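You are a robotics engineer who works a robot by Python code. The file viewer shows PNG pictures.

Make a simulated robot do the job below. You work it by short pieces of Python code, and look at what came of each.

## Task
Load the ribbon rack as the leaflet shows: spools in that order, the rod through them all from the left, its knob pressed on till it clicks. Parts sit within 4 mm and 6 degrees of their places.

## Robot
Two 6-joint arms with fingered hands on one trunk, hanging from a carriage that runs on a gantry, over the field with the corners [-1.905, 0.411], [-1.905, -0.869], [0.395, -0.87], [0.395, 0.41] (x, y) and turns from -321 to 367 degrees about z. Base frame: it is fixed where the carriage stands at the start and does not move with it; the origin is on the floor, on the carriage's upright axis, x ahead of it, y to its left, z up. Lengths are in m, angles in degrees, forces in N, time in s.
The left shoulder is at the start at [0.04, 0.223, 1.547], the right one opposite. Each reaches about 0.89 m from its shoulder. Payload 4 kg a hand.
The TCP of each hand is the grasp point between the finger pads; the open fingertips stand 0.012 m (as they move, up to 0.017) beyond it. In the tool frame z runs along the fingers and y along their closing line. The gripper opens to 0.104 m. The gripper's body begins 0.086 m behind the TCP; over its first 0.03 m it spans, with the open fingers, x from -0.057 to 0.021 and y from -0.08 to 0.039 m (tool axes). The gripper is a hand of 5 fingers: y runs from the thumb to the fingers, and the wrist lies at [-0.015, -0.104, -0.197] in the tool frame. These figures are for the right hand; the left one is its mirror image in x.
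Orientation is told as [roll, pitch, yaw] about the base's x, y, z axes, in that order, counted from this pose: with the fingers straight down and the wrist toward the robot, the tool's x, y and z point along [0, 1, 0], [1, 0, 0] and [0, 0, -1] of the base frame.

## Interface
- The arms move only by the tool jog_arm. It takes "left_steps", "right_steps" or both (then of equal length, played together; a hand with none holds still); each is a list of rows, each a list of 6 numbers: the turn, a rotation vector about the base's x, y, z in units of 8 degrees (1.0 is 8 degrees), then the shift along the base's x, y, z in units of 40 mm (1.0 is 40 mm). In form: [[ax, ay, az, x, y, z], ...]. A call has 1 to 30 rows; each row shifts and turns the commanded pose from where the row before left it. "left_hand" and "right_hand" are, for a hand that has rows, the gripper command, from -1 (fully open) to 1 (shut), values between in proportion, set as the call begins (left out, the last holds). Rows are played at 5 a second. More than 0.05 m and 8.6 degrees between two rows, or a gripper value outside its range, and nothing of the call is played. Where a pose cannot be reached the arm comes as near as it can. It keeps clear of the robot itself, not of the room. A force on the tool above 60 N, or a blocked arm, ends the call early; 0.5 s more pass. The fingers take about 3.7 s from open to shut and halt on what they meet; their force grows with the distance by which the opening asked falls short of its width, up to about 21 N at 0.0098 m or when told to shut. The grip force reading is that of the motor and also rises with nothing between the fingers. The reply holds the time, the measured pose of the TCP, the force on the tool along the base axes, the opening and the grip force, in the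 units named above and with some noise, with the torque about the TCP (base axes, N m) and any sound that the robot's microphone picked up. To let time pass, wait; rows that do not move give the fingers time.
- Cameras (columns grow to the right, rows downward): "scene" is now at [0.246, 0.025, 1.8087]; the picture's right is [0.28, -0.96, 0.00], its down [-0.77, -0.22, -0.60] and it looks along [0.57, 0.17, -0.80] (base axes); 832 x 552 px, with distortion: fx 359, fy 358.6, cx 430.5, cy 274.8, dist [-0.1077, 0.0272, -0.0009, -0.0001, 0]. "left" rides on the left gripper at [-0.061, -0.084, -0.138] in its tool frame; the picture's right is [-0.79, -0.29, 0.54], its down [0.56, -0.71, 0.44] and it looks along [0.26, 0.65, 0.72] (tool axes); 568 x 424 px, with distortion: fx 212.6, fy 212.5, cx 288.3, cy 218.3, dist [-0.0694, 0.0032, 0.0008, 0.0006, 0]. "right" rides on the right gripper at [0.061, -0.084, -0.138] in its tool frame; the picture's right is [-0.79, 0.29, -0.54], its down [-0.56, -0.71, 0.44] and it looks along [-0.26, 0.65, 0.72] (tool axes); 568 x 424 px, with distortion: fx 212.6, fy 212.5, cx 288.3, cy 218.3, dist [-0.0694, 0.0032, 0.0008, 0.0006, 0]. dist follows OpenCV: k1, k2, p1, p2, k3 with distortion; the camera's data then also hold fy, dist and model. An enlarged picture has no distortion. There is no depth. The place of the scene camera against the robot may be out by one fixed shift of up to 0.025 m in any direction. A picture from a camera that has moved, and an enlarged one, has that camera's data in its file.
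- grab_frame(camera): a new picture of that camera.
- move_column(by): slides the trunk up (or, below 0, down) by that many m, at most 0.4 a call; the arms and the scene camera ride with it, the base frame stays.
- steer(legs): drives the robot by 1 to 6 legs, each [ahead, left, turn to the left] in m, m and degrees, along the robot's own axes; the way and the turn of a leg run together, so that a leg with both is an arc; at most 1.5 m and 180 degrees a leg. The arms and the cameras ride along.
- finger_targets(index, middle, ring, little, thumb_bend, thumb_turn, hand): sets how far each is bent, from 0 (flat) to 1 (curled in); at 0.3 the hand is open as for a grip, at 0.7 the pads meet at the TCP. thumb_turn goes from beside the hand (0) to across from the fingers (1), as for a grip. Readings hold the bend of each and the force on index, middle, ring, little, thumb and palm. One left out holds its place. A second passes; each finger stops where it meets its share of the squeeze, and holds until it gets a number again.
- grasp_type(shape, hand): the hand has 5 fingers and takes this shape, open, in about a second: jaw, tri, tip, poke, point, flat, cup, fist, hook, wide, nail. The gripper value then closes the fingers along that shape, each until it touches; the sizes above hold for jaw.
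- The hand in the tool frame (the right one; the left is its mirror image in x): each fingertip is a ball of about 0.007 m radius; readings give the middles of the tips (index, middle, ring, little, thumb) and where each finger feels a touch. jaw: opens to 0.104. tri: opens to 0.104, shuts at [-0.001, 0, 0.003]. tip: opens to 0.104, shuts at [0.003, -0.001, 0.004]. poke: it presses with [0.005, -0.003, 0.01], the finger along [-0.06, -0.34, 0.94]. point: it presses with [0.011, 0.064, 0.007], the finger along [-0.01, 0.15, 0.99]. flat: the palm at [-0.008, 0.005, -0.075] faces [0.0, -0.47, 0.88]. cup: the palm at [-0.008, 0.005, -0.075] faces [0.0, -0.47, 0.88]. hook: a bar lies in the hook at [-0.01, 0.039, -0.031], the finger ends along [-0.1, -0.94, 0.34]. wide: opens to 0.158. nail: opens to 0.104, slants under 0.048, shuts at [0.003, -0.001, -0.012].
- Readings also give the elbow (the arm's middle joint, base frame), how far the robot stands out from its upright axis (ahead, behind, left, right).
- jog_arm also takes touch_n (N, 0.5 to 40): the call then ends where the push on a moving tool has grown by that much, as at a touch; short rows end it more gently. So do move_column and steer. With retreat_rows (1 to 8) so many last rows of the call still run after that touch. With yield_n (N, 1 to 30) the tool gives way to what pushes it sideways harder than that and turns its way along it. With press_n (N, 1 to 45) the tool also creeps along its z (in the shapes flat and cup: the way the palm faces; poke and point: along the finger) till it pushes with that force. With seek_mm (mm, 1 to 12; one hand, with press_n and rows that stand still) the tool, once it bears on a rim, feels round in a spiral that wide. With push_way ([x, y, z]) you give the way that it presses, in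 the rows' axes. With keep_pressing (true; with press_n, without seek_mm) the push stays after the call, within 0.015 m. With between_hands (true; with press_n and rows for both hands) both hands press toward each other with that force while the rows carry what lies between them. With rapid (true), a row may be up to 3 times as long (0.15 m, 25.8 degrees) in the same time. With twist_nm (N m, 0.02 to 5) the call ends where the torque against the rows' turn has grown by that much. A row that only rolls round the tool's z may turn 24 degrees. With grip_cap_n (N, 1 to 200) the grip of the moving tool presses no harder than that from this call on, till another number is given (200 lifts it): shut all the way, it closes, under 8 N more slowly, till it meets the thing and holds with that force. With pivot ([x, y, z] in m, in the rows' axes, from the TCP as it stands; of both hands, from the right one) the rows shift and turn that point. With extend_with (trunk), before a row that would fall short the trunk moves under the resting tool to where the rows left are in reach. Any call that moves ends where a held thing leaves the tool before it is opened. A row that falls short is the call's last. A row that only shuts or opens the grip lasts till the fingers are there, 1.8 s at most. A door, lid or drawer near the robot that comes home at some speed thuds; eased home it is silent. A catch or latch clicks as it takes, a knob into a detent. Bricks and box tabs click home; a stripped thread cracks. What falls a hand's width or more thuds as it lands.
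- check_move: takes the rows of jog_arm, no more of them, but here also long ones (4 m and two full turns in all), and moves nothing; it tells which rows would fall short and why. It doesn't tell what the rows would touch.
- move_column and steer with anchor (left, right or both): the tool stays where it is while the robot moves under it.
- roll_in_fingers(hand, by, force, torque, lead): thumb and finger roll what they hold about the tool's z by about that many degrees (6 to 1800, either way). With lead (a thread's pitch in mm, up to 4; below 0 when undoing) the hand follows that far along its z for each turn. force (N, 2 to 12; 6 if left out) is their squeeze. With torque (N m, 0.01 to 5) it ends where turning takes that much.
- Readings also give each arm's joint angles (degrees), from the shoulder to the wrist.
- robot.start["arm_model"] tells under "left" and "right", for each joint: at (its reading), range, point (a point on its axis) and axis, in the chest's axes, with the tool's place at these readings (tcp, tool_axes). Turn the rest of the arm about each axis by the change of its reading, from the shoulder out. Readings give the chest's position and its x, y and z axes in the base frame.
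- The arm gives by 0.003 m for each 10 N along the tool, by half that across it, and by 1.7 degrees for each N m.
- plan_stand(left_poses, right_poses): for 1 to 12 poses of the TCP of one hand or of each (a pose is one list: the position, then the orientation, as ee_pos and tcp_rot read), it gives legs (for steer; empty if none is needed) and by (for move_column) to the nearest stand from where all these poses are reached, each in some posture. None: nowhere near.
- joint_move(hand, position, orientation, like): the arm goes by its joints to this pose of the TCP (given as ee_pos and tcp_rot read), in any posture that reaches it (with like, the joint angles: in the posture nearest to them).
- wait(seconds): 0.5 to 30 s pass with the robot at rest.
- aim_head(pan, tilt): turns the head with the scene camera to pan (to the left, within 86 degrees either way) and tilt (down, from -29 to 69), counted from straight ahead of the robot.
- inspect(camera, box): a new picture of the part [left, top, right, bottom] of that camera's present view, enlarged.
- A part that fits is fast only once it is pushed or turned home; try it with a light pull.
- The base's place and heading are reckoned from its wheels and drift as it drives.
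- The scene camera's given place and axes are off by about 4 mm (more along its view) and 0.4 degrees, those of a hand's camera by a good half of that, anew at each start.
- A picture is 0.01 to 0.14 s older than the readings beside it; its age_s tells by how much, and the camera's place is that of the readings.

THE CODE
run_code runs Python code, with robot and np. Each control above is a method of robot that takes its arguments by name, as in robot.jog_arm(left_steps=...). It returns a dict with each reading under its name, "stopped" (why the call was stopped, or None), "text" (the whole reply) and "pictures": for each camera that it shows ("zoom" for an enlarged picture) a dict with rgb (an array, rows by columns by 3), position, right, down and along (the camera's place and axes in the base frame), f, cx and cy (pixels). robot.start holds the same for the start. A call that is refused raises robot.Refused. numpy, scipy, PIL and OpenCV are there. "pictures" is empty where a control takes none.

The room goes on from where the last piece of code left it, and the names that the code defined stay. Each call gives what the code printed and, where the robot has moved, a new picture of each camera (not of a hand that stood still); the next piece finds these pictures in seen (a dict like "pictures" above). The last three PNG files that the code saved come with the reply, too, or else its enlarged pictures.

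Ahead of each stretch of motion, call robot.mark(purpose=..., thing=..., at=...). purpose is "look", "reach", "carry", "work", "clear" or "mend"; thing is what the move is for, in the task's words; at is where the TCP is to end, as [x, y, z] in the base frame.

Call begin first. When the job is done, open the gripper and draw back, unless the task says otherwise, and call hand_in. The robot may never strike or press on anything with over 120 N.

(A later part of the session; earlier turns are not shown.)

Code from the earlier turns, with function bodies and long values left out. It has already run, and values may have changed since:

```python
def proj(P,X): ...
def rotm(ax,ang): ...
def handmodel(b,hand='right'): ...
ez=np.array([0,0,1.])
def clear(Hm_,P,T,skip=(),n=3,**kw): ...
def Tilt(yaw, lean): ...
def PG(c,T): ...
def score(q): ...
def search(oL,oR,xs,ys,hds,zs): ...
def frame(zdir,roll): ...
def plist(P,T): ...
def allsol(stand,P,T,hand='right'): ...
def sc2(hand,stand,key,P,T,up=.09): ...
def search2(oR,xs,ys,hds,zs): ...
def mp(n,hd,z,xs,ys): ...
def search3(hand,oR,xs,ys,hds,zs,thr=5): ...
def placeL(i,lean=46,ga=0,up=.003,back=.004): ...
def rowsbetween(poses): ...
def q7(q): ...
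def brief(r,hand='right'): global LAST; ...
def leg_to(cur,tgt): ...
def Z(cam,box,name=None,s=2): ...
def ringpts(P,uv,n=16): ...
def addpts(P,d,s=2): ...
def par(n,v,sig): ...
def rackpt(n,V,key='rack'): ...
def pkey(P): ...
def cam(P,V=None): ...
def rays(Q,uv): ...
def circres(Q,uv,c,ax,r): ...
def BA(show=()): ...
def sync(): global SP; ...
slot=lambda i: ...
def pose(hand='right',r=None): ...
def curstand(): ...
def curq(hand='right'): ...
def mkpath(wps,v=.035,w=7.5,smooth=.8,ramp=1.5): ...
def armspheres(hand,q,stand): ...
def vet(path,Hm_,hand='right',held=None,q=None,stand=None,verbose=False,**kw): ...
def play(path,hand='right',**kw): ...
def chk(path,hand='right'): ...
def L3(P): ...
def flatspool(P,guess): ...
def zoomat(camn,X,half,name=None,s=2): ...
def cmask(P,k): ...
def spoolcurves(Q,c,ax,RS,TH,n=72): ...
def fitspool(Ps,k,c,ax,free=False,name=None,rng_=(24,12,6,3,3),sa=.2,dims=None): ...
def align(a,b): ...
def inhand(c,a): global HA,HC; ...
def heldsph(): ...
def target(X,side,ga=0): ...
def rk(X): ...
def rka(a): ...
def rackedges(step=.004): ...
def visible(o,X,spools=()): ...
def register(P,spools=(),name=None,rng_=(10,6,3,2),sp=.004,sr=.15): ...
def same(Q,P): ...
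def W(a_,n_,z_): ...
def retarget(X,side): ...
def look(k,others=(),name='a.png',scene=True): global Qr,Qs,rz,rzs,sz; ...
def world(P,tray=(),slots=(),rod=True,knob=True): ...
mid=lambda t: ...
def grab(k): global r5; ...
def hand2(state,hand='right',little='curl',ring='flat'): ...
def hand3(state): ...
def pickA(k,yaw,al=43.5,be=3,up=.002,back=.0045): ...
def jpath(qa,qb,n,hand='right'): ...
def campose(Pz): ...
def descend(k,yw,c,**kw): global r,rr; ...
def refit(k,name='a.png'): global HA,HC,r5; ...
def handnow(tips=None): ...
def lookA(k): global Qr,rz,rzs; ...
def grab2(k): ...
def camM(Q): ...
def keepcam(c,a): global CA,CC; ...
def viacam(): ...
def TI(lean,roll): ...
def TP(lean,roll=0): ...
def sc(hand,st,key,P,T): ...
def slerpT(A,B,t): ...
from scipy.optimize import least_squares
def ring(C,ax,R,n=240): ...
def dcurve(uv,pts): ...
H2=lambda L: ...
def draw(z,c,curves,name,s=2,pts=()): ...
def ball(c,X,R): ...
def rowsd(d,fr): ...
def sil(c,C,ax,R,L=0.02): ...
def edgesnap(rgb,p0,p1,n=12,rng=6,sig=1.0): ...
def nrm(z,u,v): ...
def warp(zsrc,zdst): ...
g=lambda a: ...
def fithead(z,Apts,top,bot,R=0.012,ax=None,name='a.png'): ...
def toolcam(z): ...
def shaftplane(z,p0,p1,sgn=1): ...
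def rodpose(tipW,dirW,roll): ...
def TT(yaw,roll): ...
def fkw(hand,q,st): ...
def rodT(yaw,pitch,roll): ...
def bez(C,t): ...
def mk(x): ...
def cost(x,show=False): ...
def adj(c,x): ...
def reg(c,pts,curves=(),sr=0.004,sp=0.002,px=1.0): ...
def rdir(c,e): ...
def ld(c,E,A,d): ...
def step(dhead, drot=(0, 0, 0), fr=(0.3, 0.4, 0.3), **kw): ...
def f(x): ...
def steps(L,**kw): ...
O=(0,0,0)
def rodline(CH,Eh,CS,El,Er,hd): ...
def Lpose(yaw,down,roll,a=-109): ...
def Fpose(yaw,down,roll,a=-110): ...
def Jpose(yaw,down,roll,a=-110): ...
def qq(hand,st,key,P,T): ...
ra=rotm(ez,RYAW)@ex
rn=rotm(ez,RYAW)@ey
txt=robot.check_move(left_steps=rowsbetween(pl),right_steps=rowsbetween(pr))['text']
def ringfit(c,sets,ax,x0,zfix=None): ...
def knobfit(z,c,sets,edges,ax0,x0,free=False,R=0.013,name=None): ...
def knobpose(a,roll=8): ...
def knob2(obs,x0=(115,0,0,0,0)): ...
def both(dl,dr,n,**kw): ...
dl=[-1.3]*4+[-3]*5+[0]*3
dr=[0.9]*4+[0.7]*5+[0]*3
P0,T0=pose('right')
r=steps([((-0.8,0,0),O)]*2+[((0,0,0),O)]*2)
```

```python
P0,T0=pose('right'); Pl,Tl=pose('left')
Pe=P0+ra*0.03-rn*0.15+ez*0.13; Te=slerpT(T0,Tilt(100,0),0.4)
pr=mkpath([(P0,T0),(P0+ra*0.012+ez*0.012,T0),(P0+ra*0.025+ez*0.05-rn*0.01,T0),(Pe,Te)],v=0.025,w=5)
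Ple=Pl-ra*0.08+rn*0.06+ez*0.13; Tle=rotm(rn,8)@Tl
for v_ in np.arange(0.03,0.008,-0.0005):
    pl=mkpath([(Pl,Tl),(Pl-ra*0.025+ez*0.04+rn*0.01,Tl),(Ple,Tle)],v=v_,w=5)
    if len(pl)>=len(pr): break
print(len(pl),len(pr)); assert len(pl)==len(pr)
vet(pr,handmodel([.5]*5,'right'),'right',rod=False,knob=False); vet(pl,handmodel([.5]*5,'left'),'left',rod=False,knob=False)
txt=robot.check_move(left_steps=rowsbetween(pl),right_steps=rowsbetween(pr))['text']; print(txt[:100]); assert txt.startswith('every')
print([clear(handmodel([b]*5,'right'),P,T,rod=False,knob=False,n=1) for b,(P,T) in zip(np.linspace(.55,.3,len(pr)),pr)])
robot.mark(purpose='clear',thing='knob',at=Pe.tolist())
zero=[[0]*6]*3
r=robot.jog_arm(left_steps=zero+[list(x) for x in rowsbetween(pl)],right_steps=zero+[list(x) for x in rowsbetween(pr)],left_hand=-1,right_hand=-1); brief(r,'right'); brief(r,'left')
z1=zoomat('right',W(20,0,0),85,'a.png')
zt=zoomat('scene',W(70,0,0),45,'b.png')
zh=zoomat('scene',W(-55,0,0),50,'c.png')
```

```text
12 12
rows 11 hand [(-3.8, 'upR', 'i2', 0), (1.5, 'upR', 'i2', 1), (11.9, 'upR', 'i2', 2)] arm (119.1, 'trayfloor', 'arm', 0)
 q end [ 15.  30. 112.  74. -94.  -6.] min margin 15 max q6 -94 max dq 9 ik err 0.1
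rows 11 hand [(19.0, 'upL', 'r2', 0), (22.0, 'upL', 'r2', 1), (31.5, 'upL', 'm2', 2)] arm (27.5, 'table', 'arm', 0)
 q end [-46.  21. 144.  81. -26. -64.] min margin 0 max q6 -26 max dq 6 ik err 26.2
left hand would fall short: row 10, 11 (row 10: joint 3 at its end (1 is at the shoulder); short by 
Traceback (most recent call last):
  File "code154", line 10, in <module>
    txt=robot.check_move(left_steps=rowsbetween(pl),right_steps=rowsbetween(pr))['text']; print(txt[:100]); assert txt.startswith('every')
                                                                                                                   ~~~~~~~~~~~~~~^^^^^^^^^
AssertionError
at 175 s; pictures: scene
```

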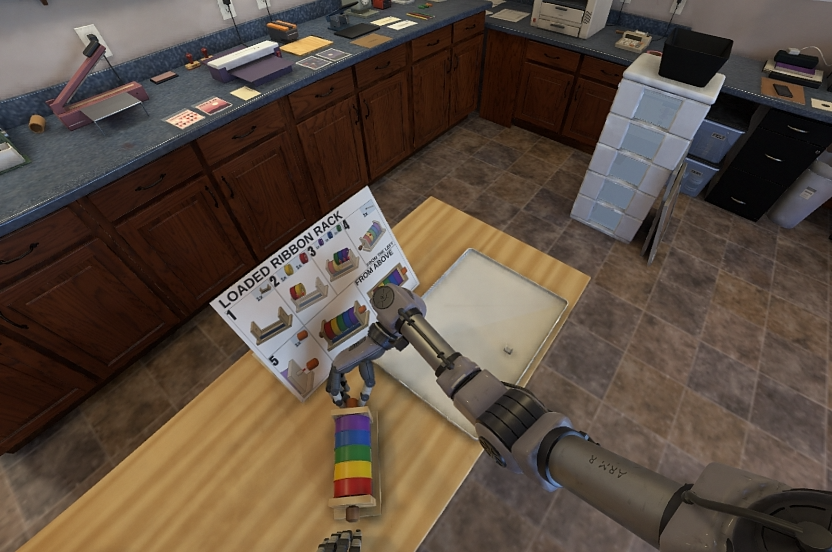

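```python
Ple=Pl-ra*0.05+rn*0.14+ez*0.085; Tle=Tl
for v_ in np.arange(0.03,0.008,-0.0005):
    pl=mkpath([(Pl,Tl),(Pl-ra*0.02+ez*0.035+rn*0.015,Tl),(Ple,Tle)],v=v_,w=5)
    if len(pl)>=len(pr): break
assert len(pl)==len(pr)
vet(pl,handmodel([.5]*5,'left'),'left',rod=False,knob=False)
txt=robot.check_move(left_steps=rowsbetween(pl),right_steps=rowsbetween(pr))['text']; print(txt[:100]); assert txt.startswith('every')
cl_=[clear(handmodel([b]*5,'right'),P,T,rod=False,knob=False,n=1)[0] for b,(P,T) in zip(np.linspace(.55,.3,len(pr)),pr)]; print(cl_); assert min(c[0] for c in cl_[2:])>8
robot.mark(purpose='clear',thing='knob',at=Pe.tolist())
r=robot.jog_arm(right_steps=[[0]*6],right_hand=0.25); brief(r,'right')
assert max(r['right_finger forces'])<0.5
r=robot.jog_arm(left_steps=rowsbetween(pl),right_steps=rowsbetween(pr),left_hand=-1,right_hand=-1); brief(r,'right'); brief(r,'left')
z1=zoomat('right',W(20,0,0),85,'a.png')
zt=zoomat('scene',W(70,0,0),45,'b.png')
zh=zoomat('scene',W(-55,0,0),50,'c.png')
```

```text
rows 11 hand [(19.0, 'upL', 'r2', 0), (21.9, 'upL', 'r2', 1), (31.7, 'upL', 'm2', 2)] arm (27.5, 'table', 'arm', 0)
 q end [ -31.   38.  120.  147.  -25. -115.] min margin 17 max q6 -25 max dq 9 ik err 0.1
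every row is in reach
left fingertips at the last pose, as now bent (base frame): [[0.29, 0.327, 0.9
[(-4.3, 'upR', 'i2'), (1.2, 'upR', 'i2'), (11.9, 'upR', 'i2'), (27.4, 'upR', 'i2'), (40.3, 'upR', 'i2'), (50.5, 'upR', 'i2'), (61.2, 'upR', 'i2'), (72.2, 'upR', 'i2'), (84.9, 'upR', 'i2'), (100.2, 'upR', 'i2'), (115.9, 'upR', 'i2'), (122.2, 'upR', 'i2')]
stopped: None t 177.3
   ee_pos [0.584, 0.4307, 0.8251]
   tcp_rot [44.6, -8.1, 132.4]
   force [1.2, 2.2, -0.4]
   moment [0.02, -0.05, -0.05]
   grip_width 0.0391
   bend [0.55, 0.55, 0.55, 0.55, 0.53, 1.0]
   finger forces [1.8, 0.1, 0.0, 0.1, 0.1, 0.0]
   joint angles [34.4, 4.0, 0.0, 57.0, 64.7, -95.0, -38.7]
   base [0.3848, -0.0648, 79.5] [0.386, -0.0632, 1.2815]
   > left_mean force: [0.0, 0.07, -0.14]
   > right_mean force: [0.74, 0.72, 0.39]
   > right_touch: [[0.0124, 0.0273, 0.0109], -, -, -, -]
   > right joints allow a turn about the tool's z of: [150.0, -10.0]
Traceback (most recent call last):
  File "code155", line 11, in <module>
    assert max(r['right_finger forces'])<0.5
           ^^^^^^^^^^^^^^^^^^^^^^^^^^^^^^^^^
AssertionError
at 177 s; pictures: scene, right
```

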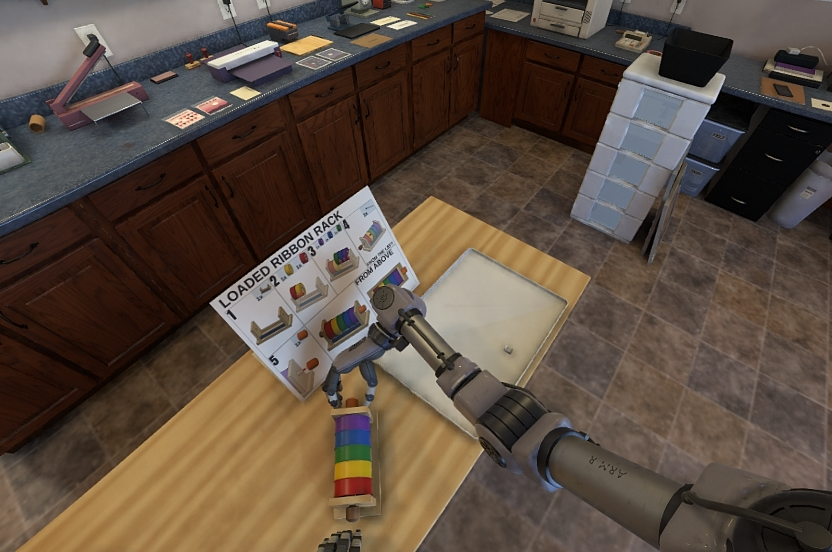

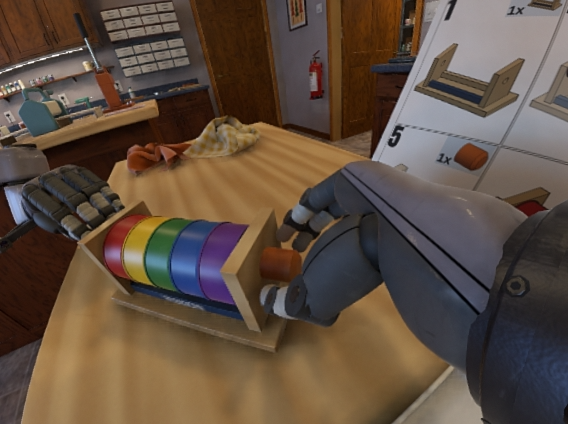

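```python
rr=[[0,0,0]+list(ra*4/40)]+[list(x) for x in rowsbetween(pr)]; rl=[[0,0,0]+list(-ra*2/40)]+[list(x) for x in rowsbetween(pl)]
r=robot.jog_arm(left_steps=rl,right_steps=rr,left_hand=-1,right_hand=-1); brief(r,'right'); brief(r,'left')
z1=zoomat('right',W(20,0,0),85,'a.png')
zt=zoomat('scene',W(60,0,0),45,'b.png')
zh=zoomat('scene',W(-55,0,0),50,'c.png')
```

```text
stopped: None t 180.2
   ee_pos [0.7099, 0.345, 0.9553]
   tcp_rot [27.3, -1.6, 120.6]
   force [-0.1, -0.1, -0.4]
   moment [-0.01, 0.02, 0.02]
   grip_width 0.0988
   bend [0.31, 0.3, 0.3, 0.31, 0.15, 0.98]
   finger forces [0.1, 0.0, 0.0, 0.1, 0.0, 0.1]
   joint angles [15.3, 29.9, 0.0, 111.7, 73.6, -94.3, -6.2]
   base [0.3848, -0.0648, 79.5] [0.3859, -0.0633, 1.2815]
   > left joints allow a turn about the tool's z of: [140.0, -60.0]
   > right joints allow a turn about the tool's z of: [50.0, -50.0]
stopped: None t 180.2
   ee_pos [0.2793, 0.3275, 0.9065]
   tcp_rot [-0.1, -58.1, 38.3]
   force [0.4, 0.5, 0.7]
   moment [0.03, -0.05, 0.01]
   grip_width 0.0962
   bend [0.31, 0.3, 0.3, 0.32, 0.34, 0.98]
   finger forces [0.0, 0.1, 0.0, 0.0, 0.0, 0.1]
   joint angles [-30.9, 38.7, 0.0, 120.3, 148.3, -25.2, -115.9]
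   base [0.3848, -0.0648, 79.5] [0.3859, -0.0633, 1.2815]
   > left joints allow a turn about the tool's z of: [140.0, -60.0]
   > right joints allow a turn about the tool's z of: [50.0, -50.0]
at 182 s; pictures: scene, right, left, a.png, b.png, c.png
```

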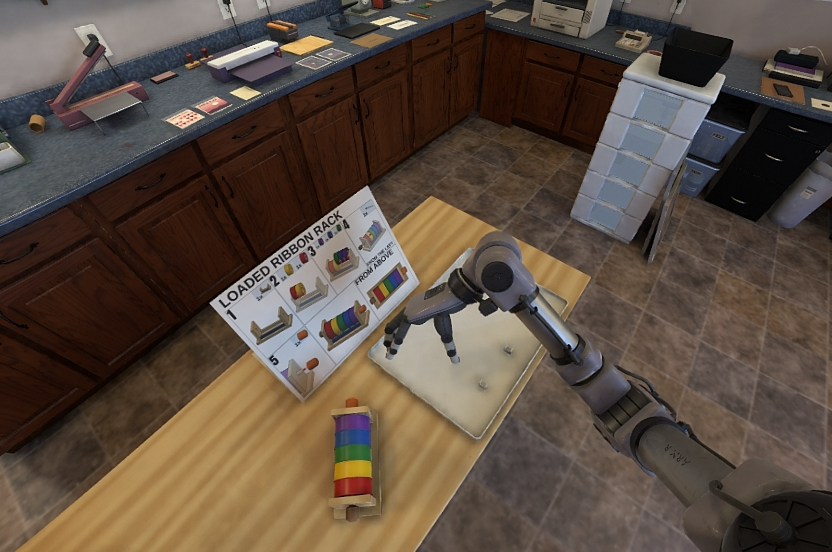

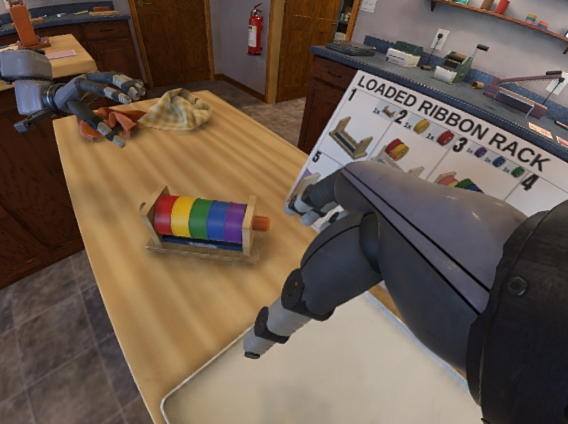

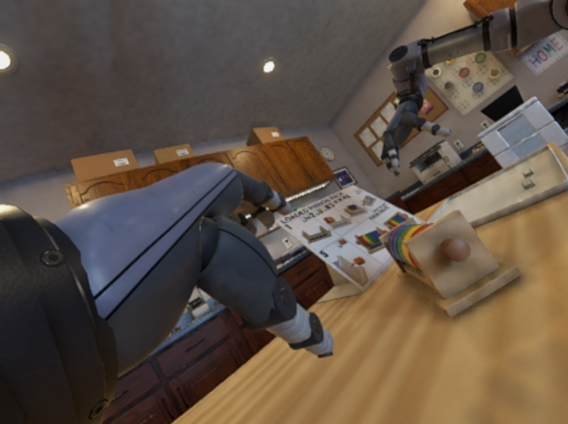

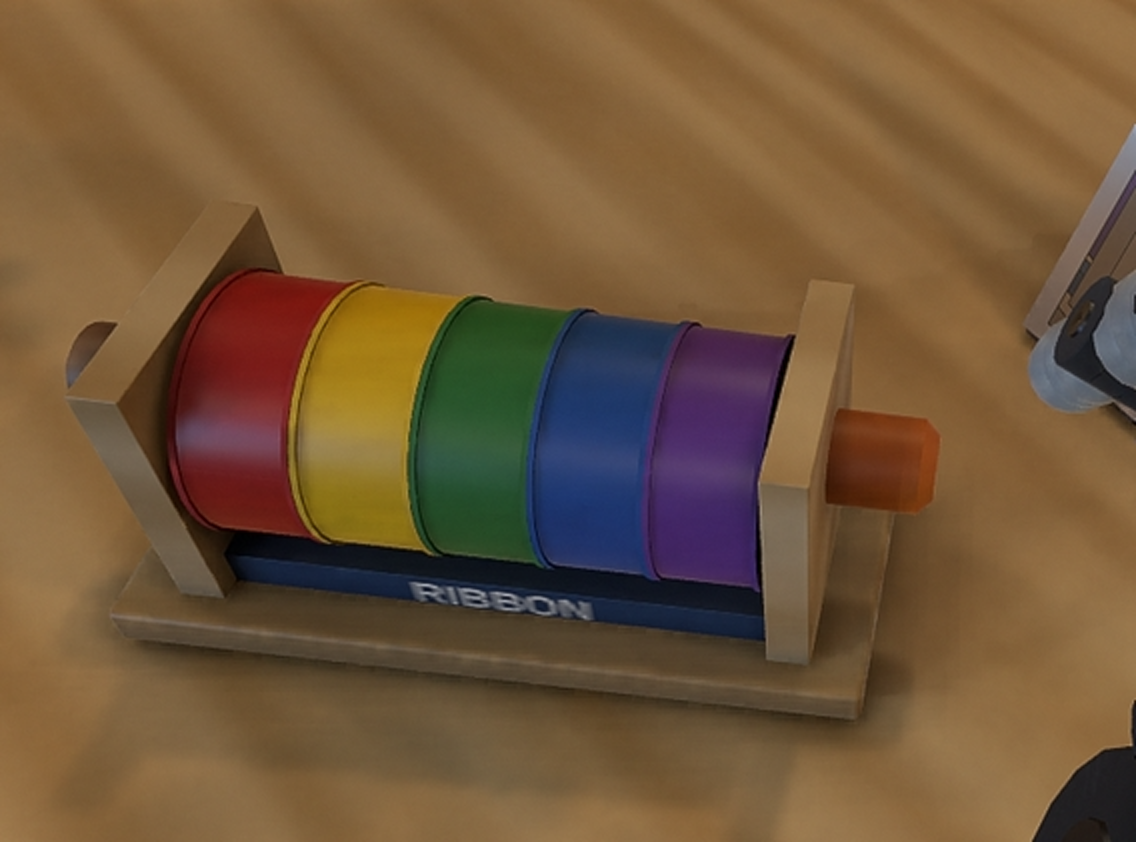

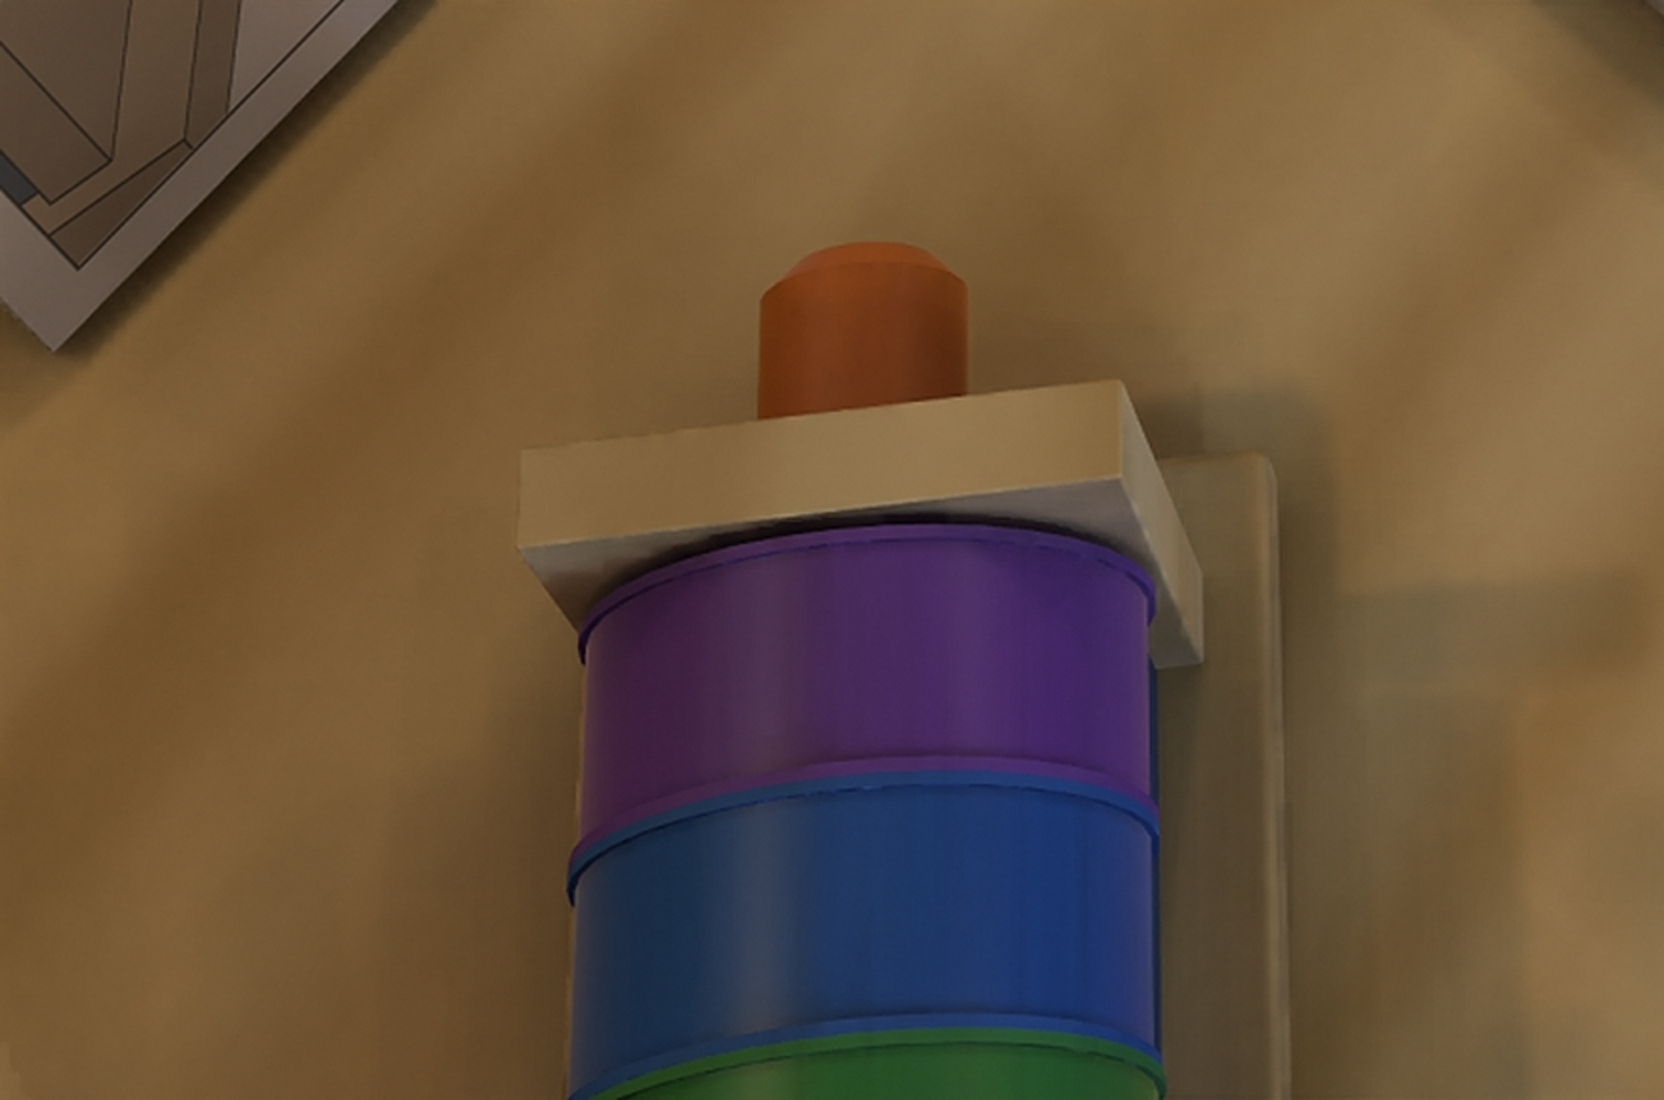

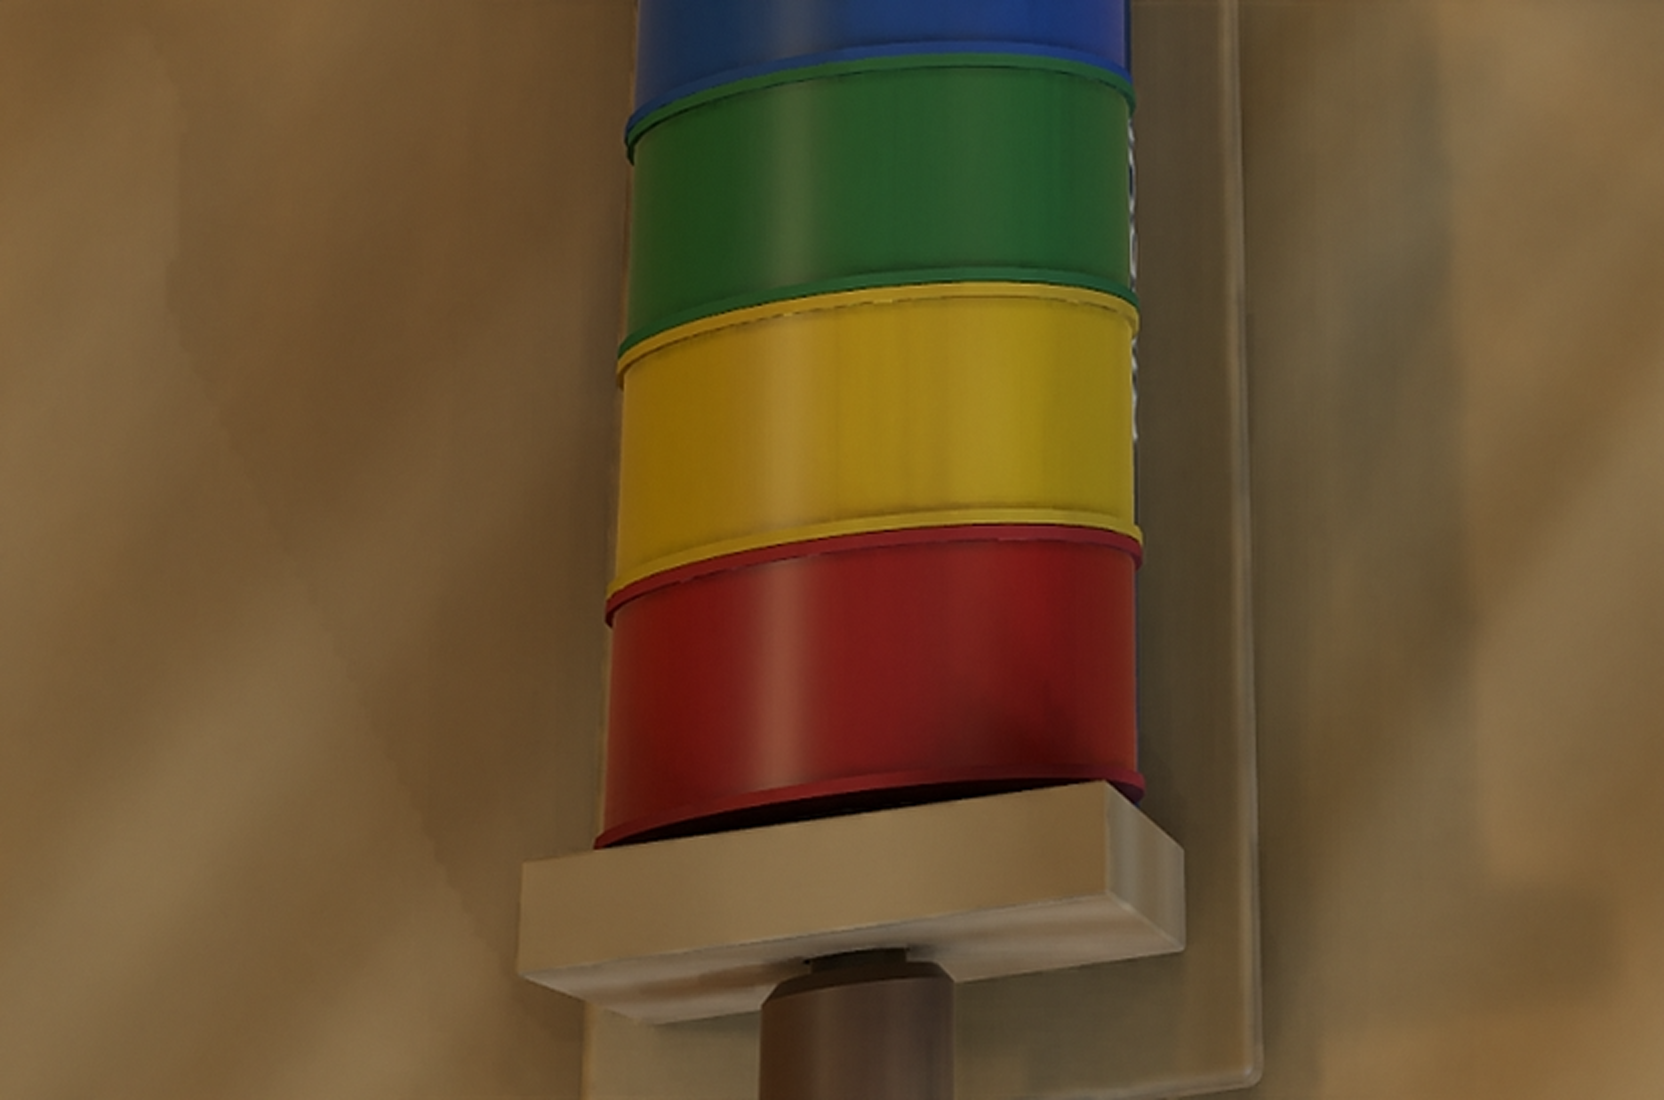

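```python
ct=cam(zt); chh=cam(zh)
CT=adj(ct,reg(ct,[(W(84.3,35.8,29.2),(522,450)),(W(84.3,-35.8,29.2),(1121,379)),(W(72.7,35.8,29.2),(517,549)),(W(72.7,-35.8,29.2),(1121,477)),(W(72.7,-35.8,-48.2),(1202,661))]))
CL_=adj(chh,reg(chh,[(W(-84.3,35.8,29.2),(517,974)),(W(-84.3,-35.8,29.2),(1108,891)),(W(-72.7,35.8,29.2),(523,863)),(W(-72.7,-35.8,29.2),(1106,780)),(W(-84.3,-35.8,-48.2),(1185,949))]))
def face(c,p,R=0.0348,z=-6.6,a0=0):
    s=least_squares(lambda x:dcurve(proj(c,ring(W(x[0],x[1],z),ra,R)),H2(p)),[a0,0]); return np.round(s.x,1)
print('red L',face(CL_,[(600,847),(700,817),(850,790),(1000,778),(1100,779),(1143,788)],a0=-70))
print('red|yel',face(CL_,[(608,602),(700,563),(850,535),(1000,524),(1100,529),(1141,545)],a0=-42))
print('yel|grn',face(CL_,[(618,362),(700,319),(850,291),(980,281),(1090,290),(1137,312)],a0=-14))
print('grn|blu',face(CL_,[(627,136),(700,92),(850,62),(980,53),(1090,66),(1134,92)],a0=14))
print('blu|pur',face(CT,[(570,868),(650,820),(800,780),(950,769),(1080,783),(1157,822)],a0=42))
print('pur R',face(CT,[(581,632),(650,573),(800,534),(930,523),(1070,539),(1153,588)],a0=70))
print('knob chamfer edge',face(CT,[(762,296),(800,273),(870,261),(930,266),(966,284)],R=0.013,z=-0.7,a0=108))
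print('head inner edge',face(CL_,[(764,1006),(800,991),(860,981),(920,977),(953,981)],R=0.012,z=-0.7,a0=-88))
Z('scene',[205,180,425,405],'a.png');
```

```text
reg [-0.3  0.6 -4.2  1.1  0.6 -0.1] [ 0.3 -0.3 -0.4  0.2  0.1 -0.4 -0.  -0.2 -0.   0.8]
reg [ 0.5 -0.3 -5.   0.6  0.1 -0.4] [ 0.  -0.  -0.3  0.2  0.2 -0.8  0.3  0.5 -0.2  0.1]
red L [-69.8  -0.7]
red|yel [-41.8  -0.8]
yel|grn [-13.4  -0.6]
grn|blu [14.7 -0.5]
blu|pur [42.6 -0.1]
pur R [70.8  0.1]
knob chamfer edge [108.6   0.6]
head inner edge [-88.3  -0.1]
at 184 s; pictures: a.png
```

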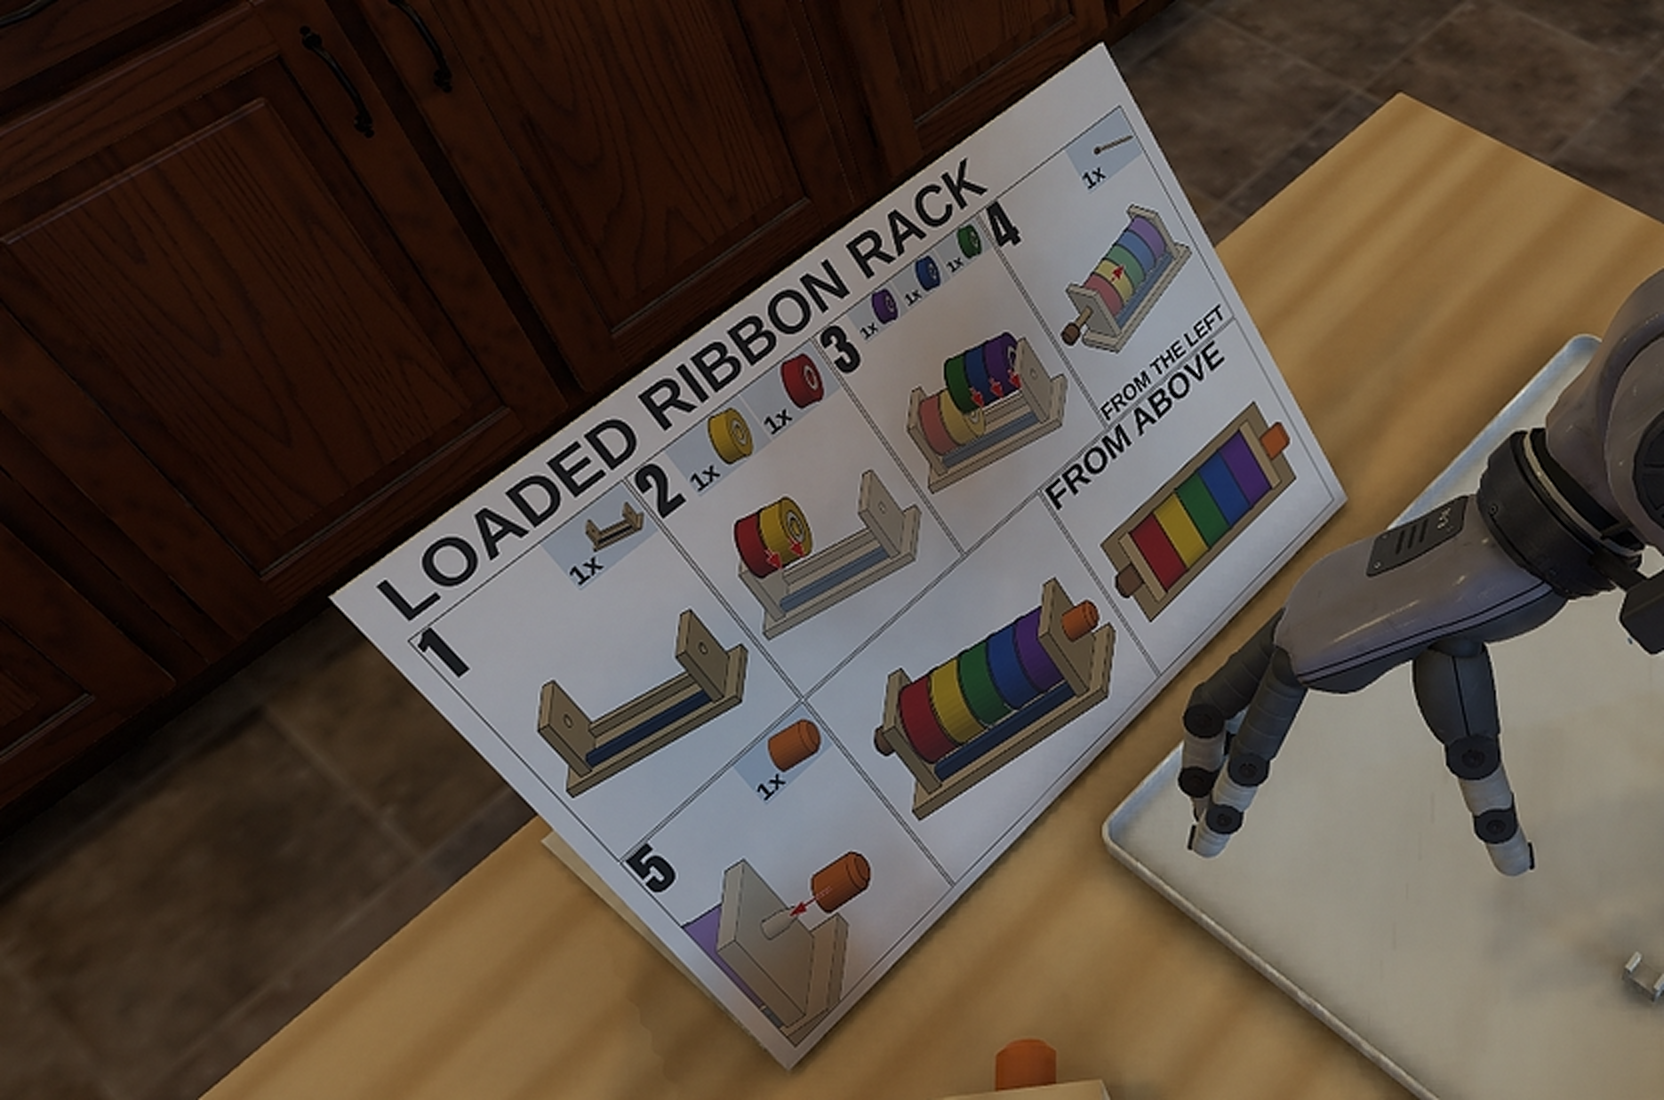

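Request:
hand_in()

```text
Handed in.
```

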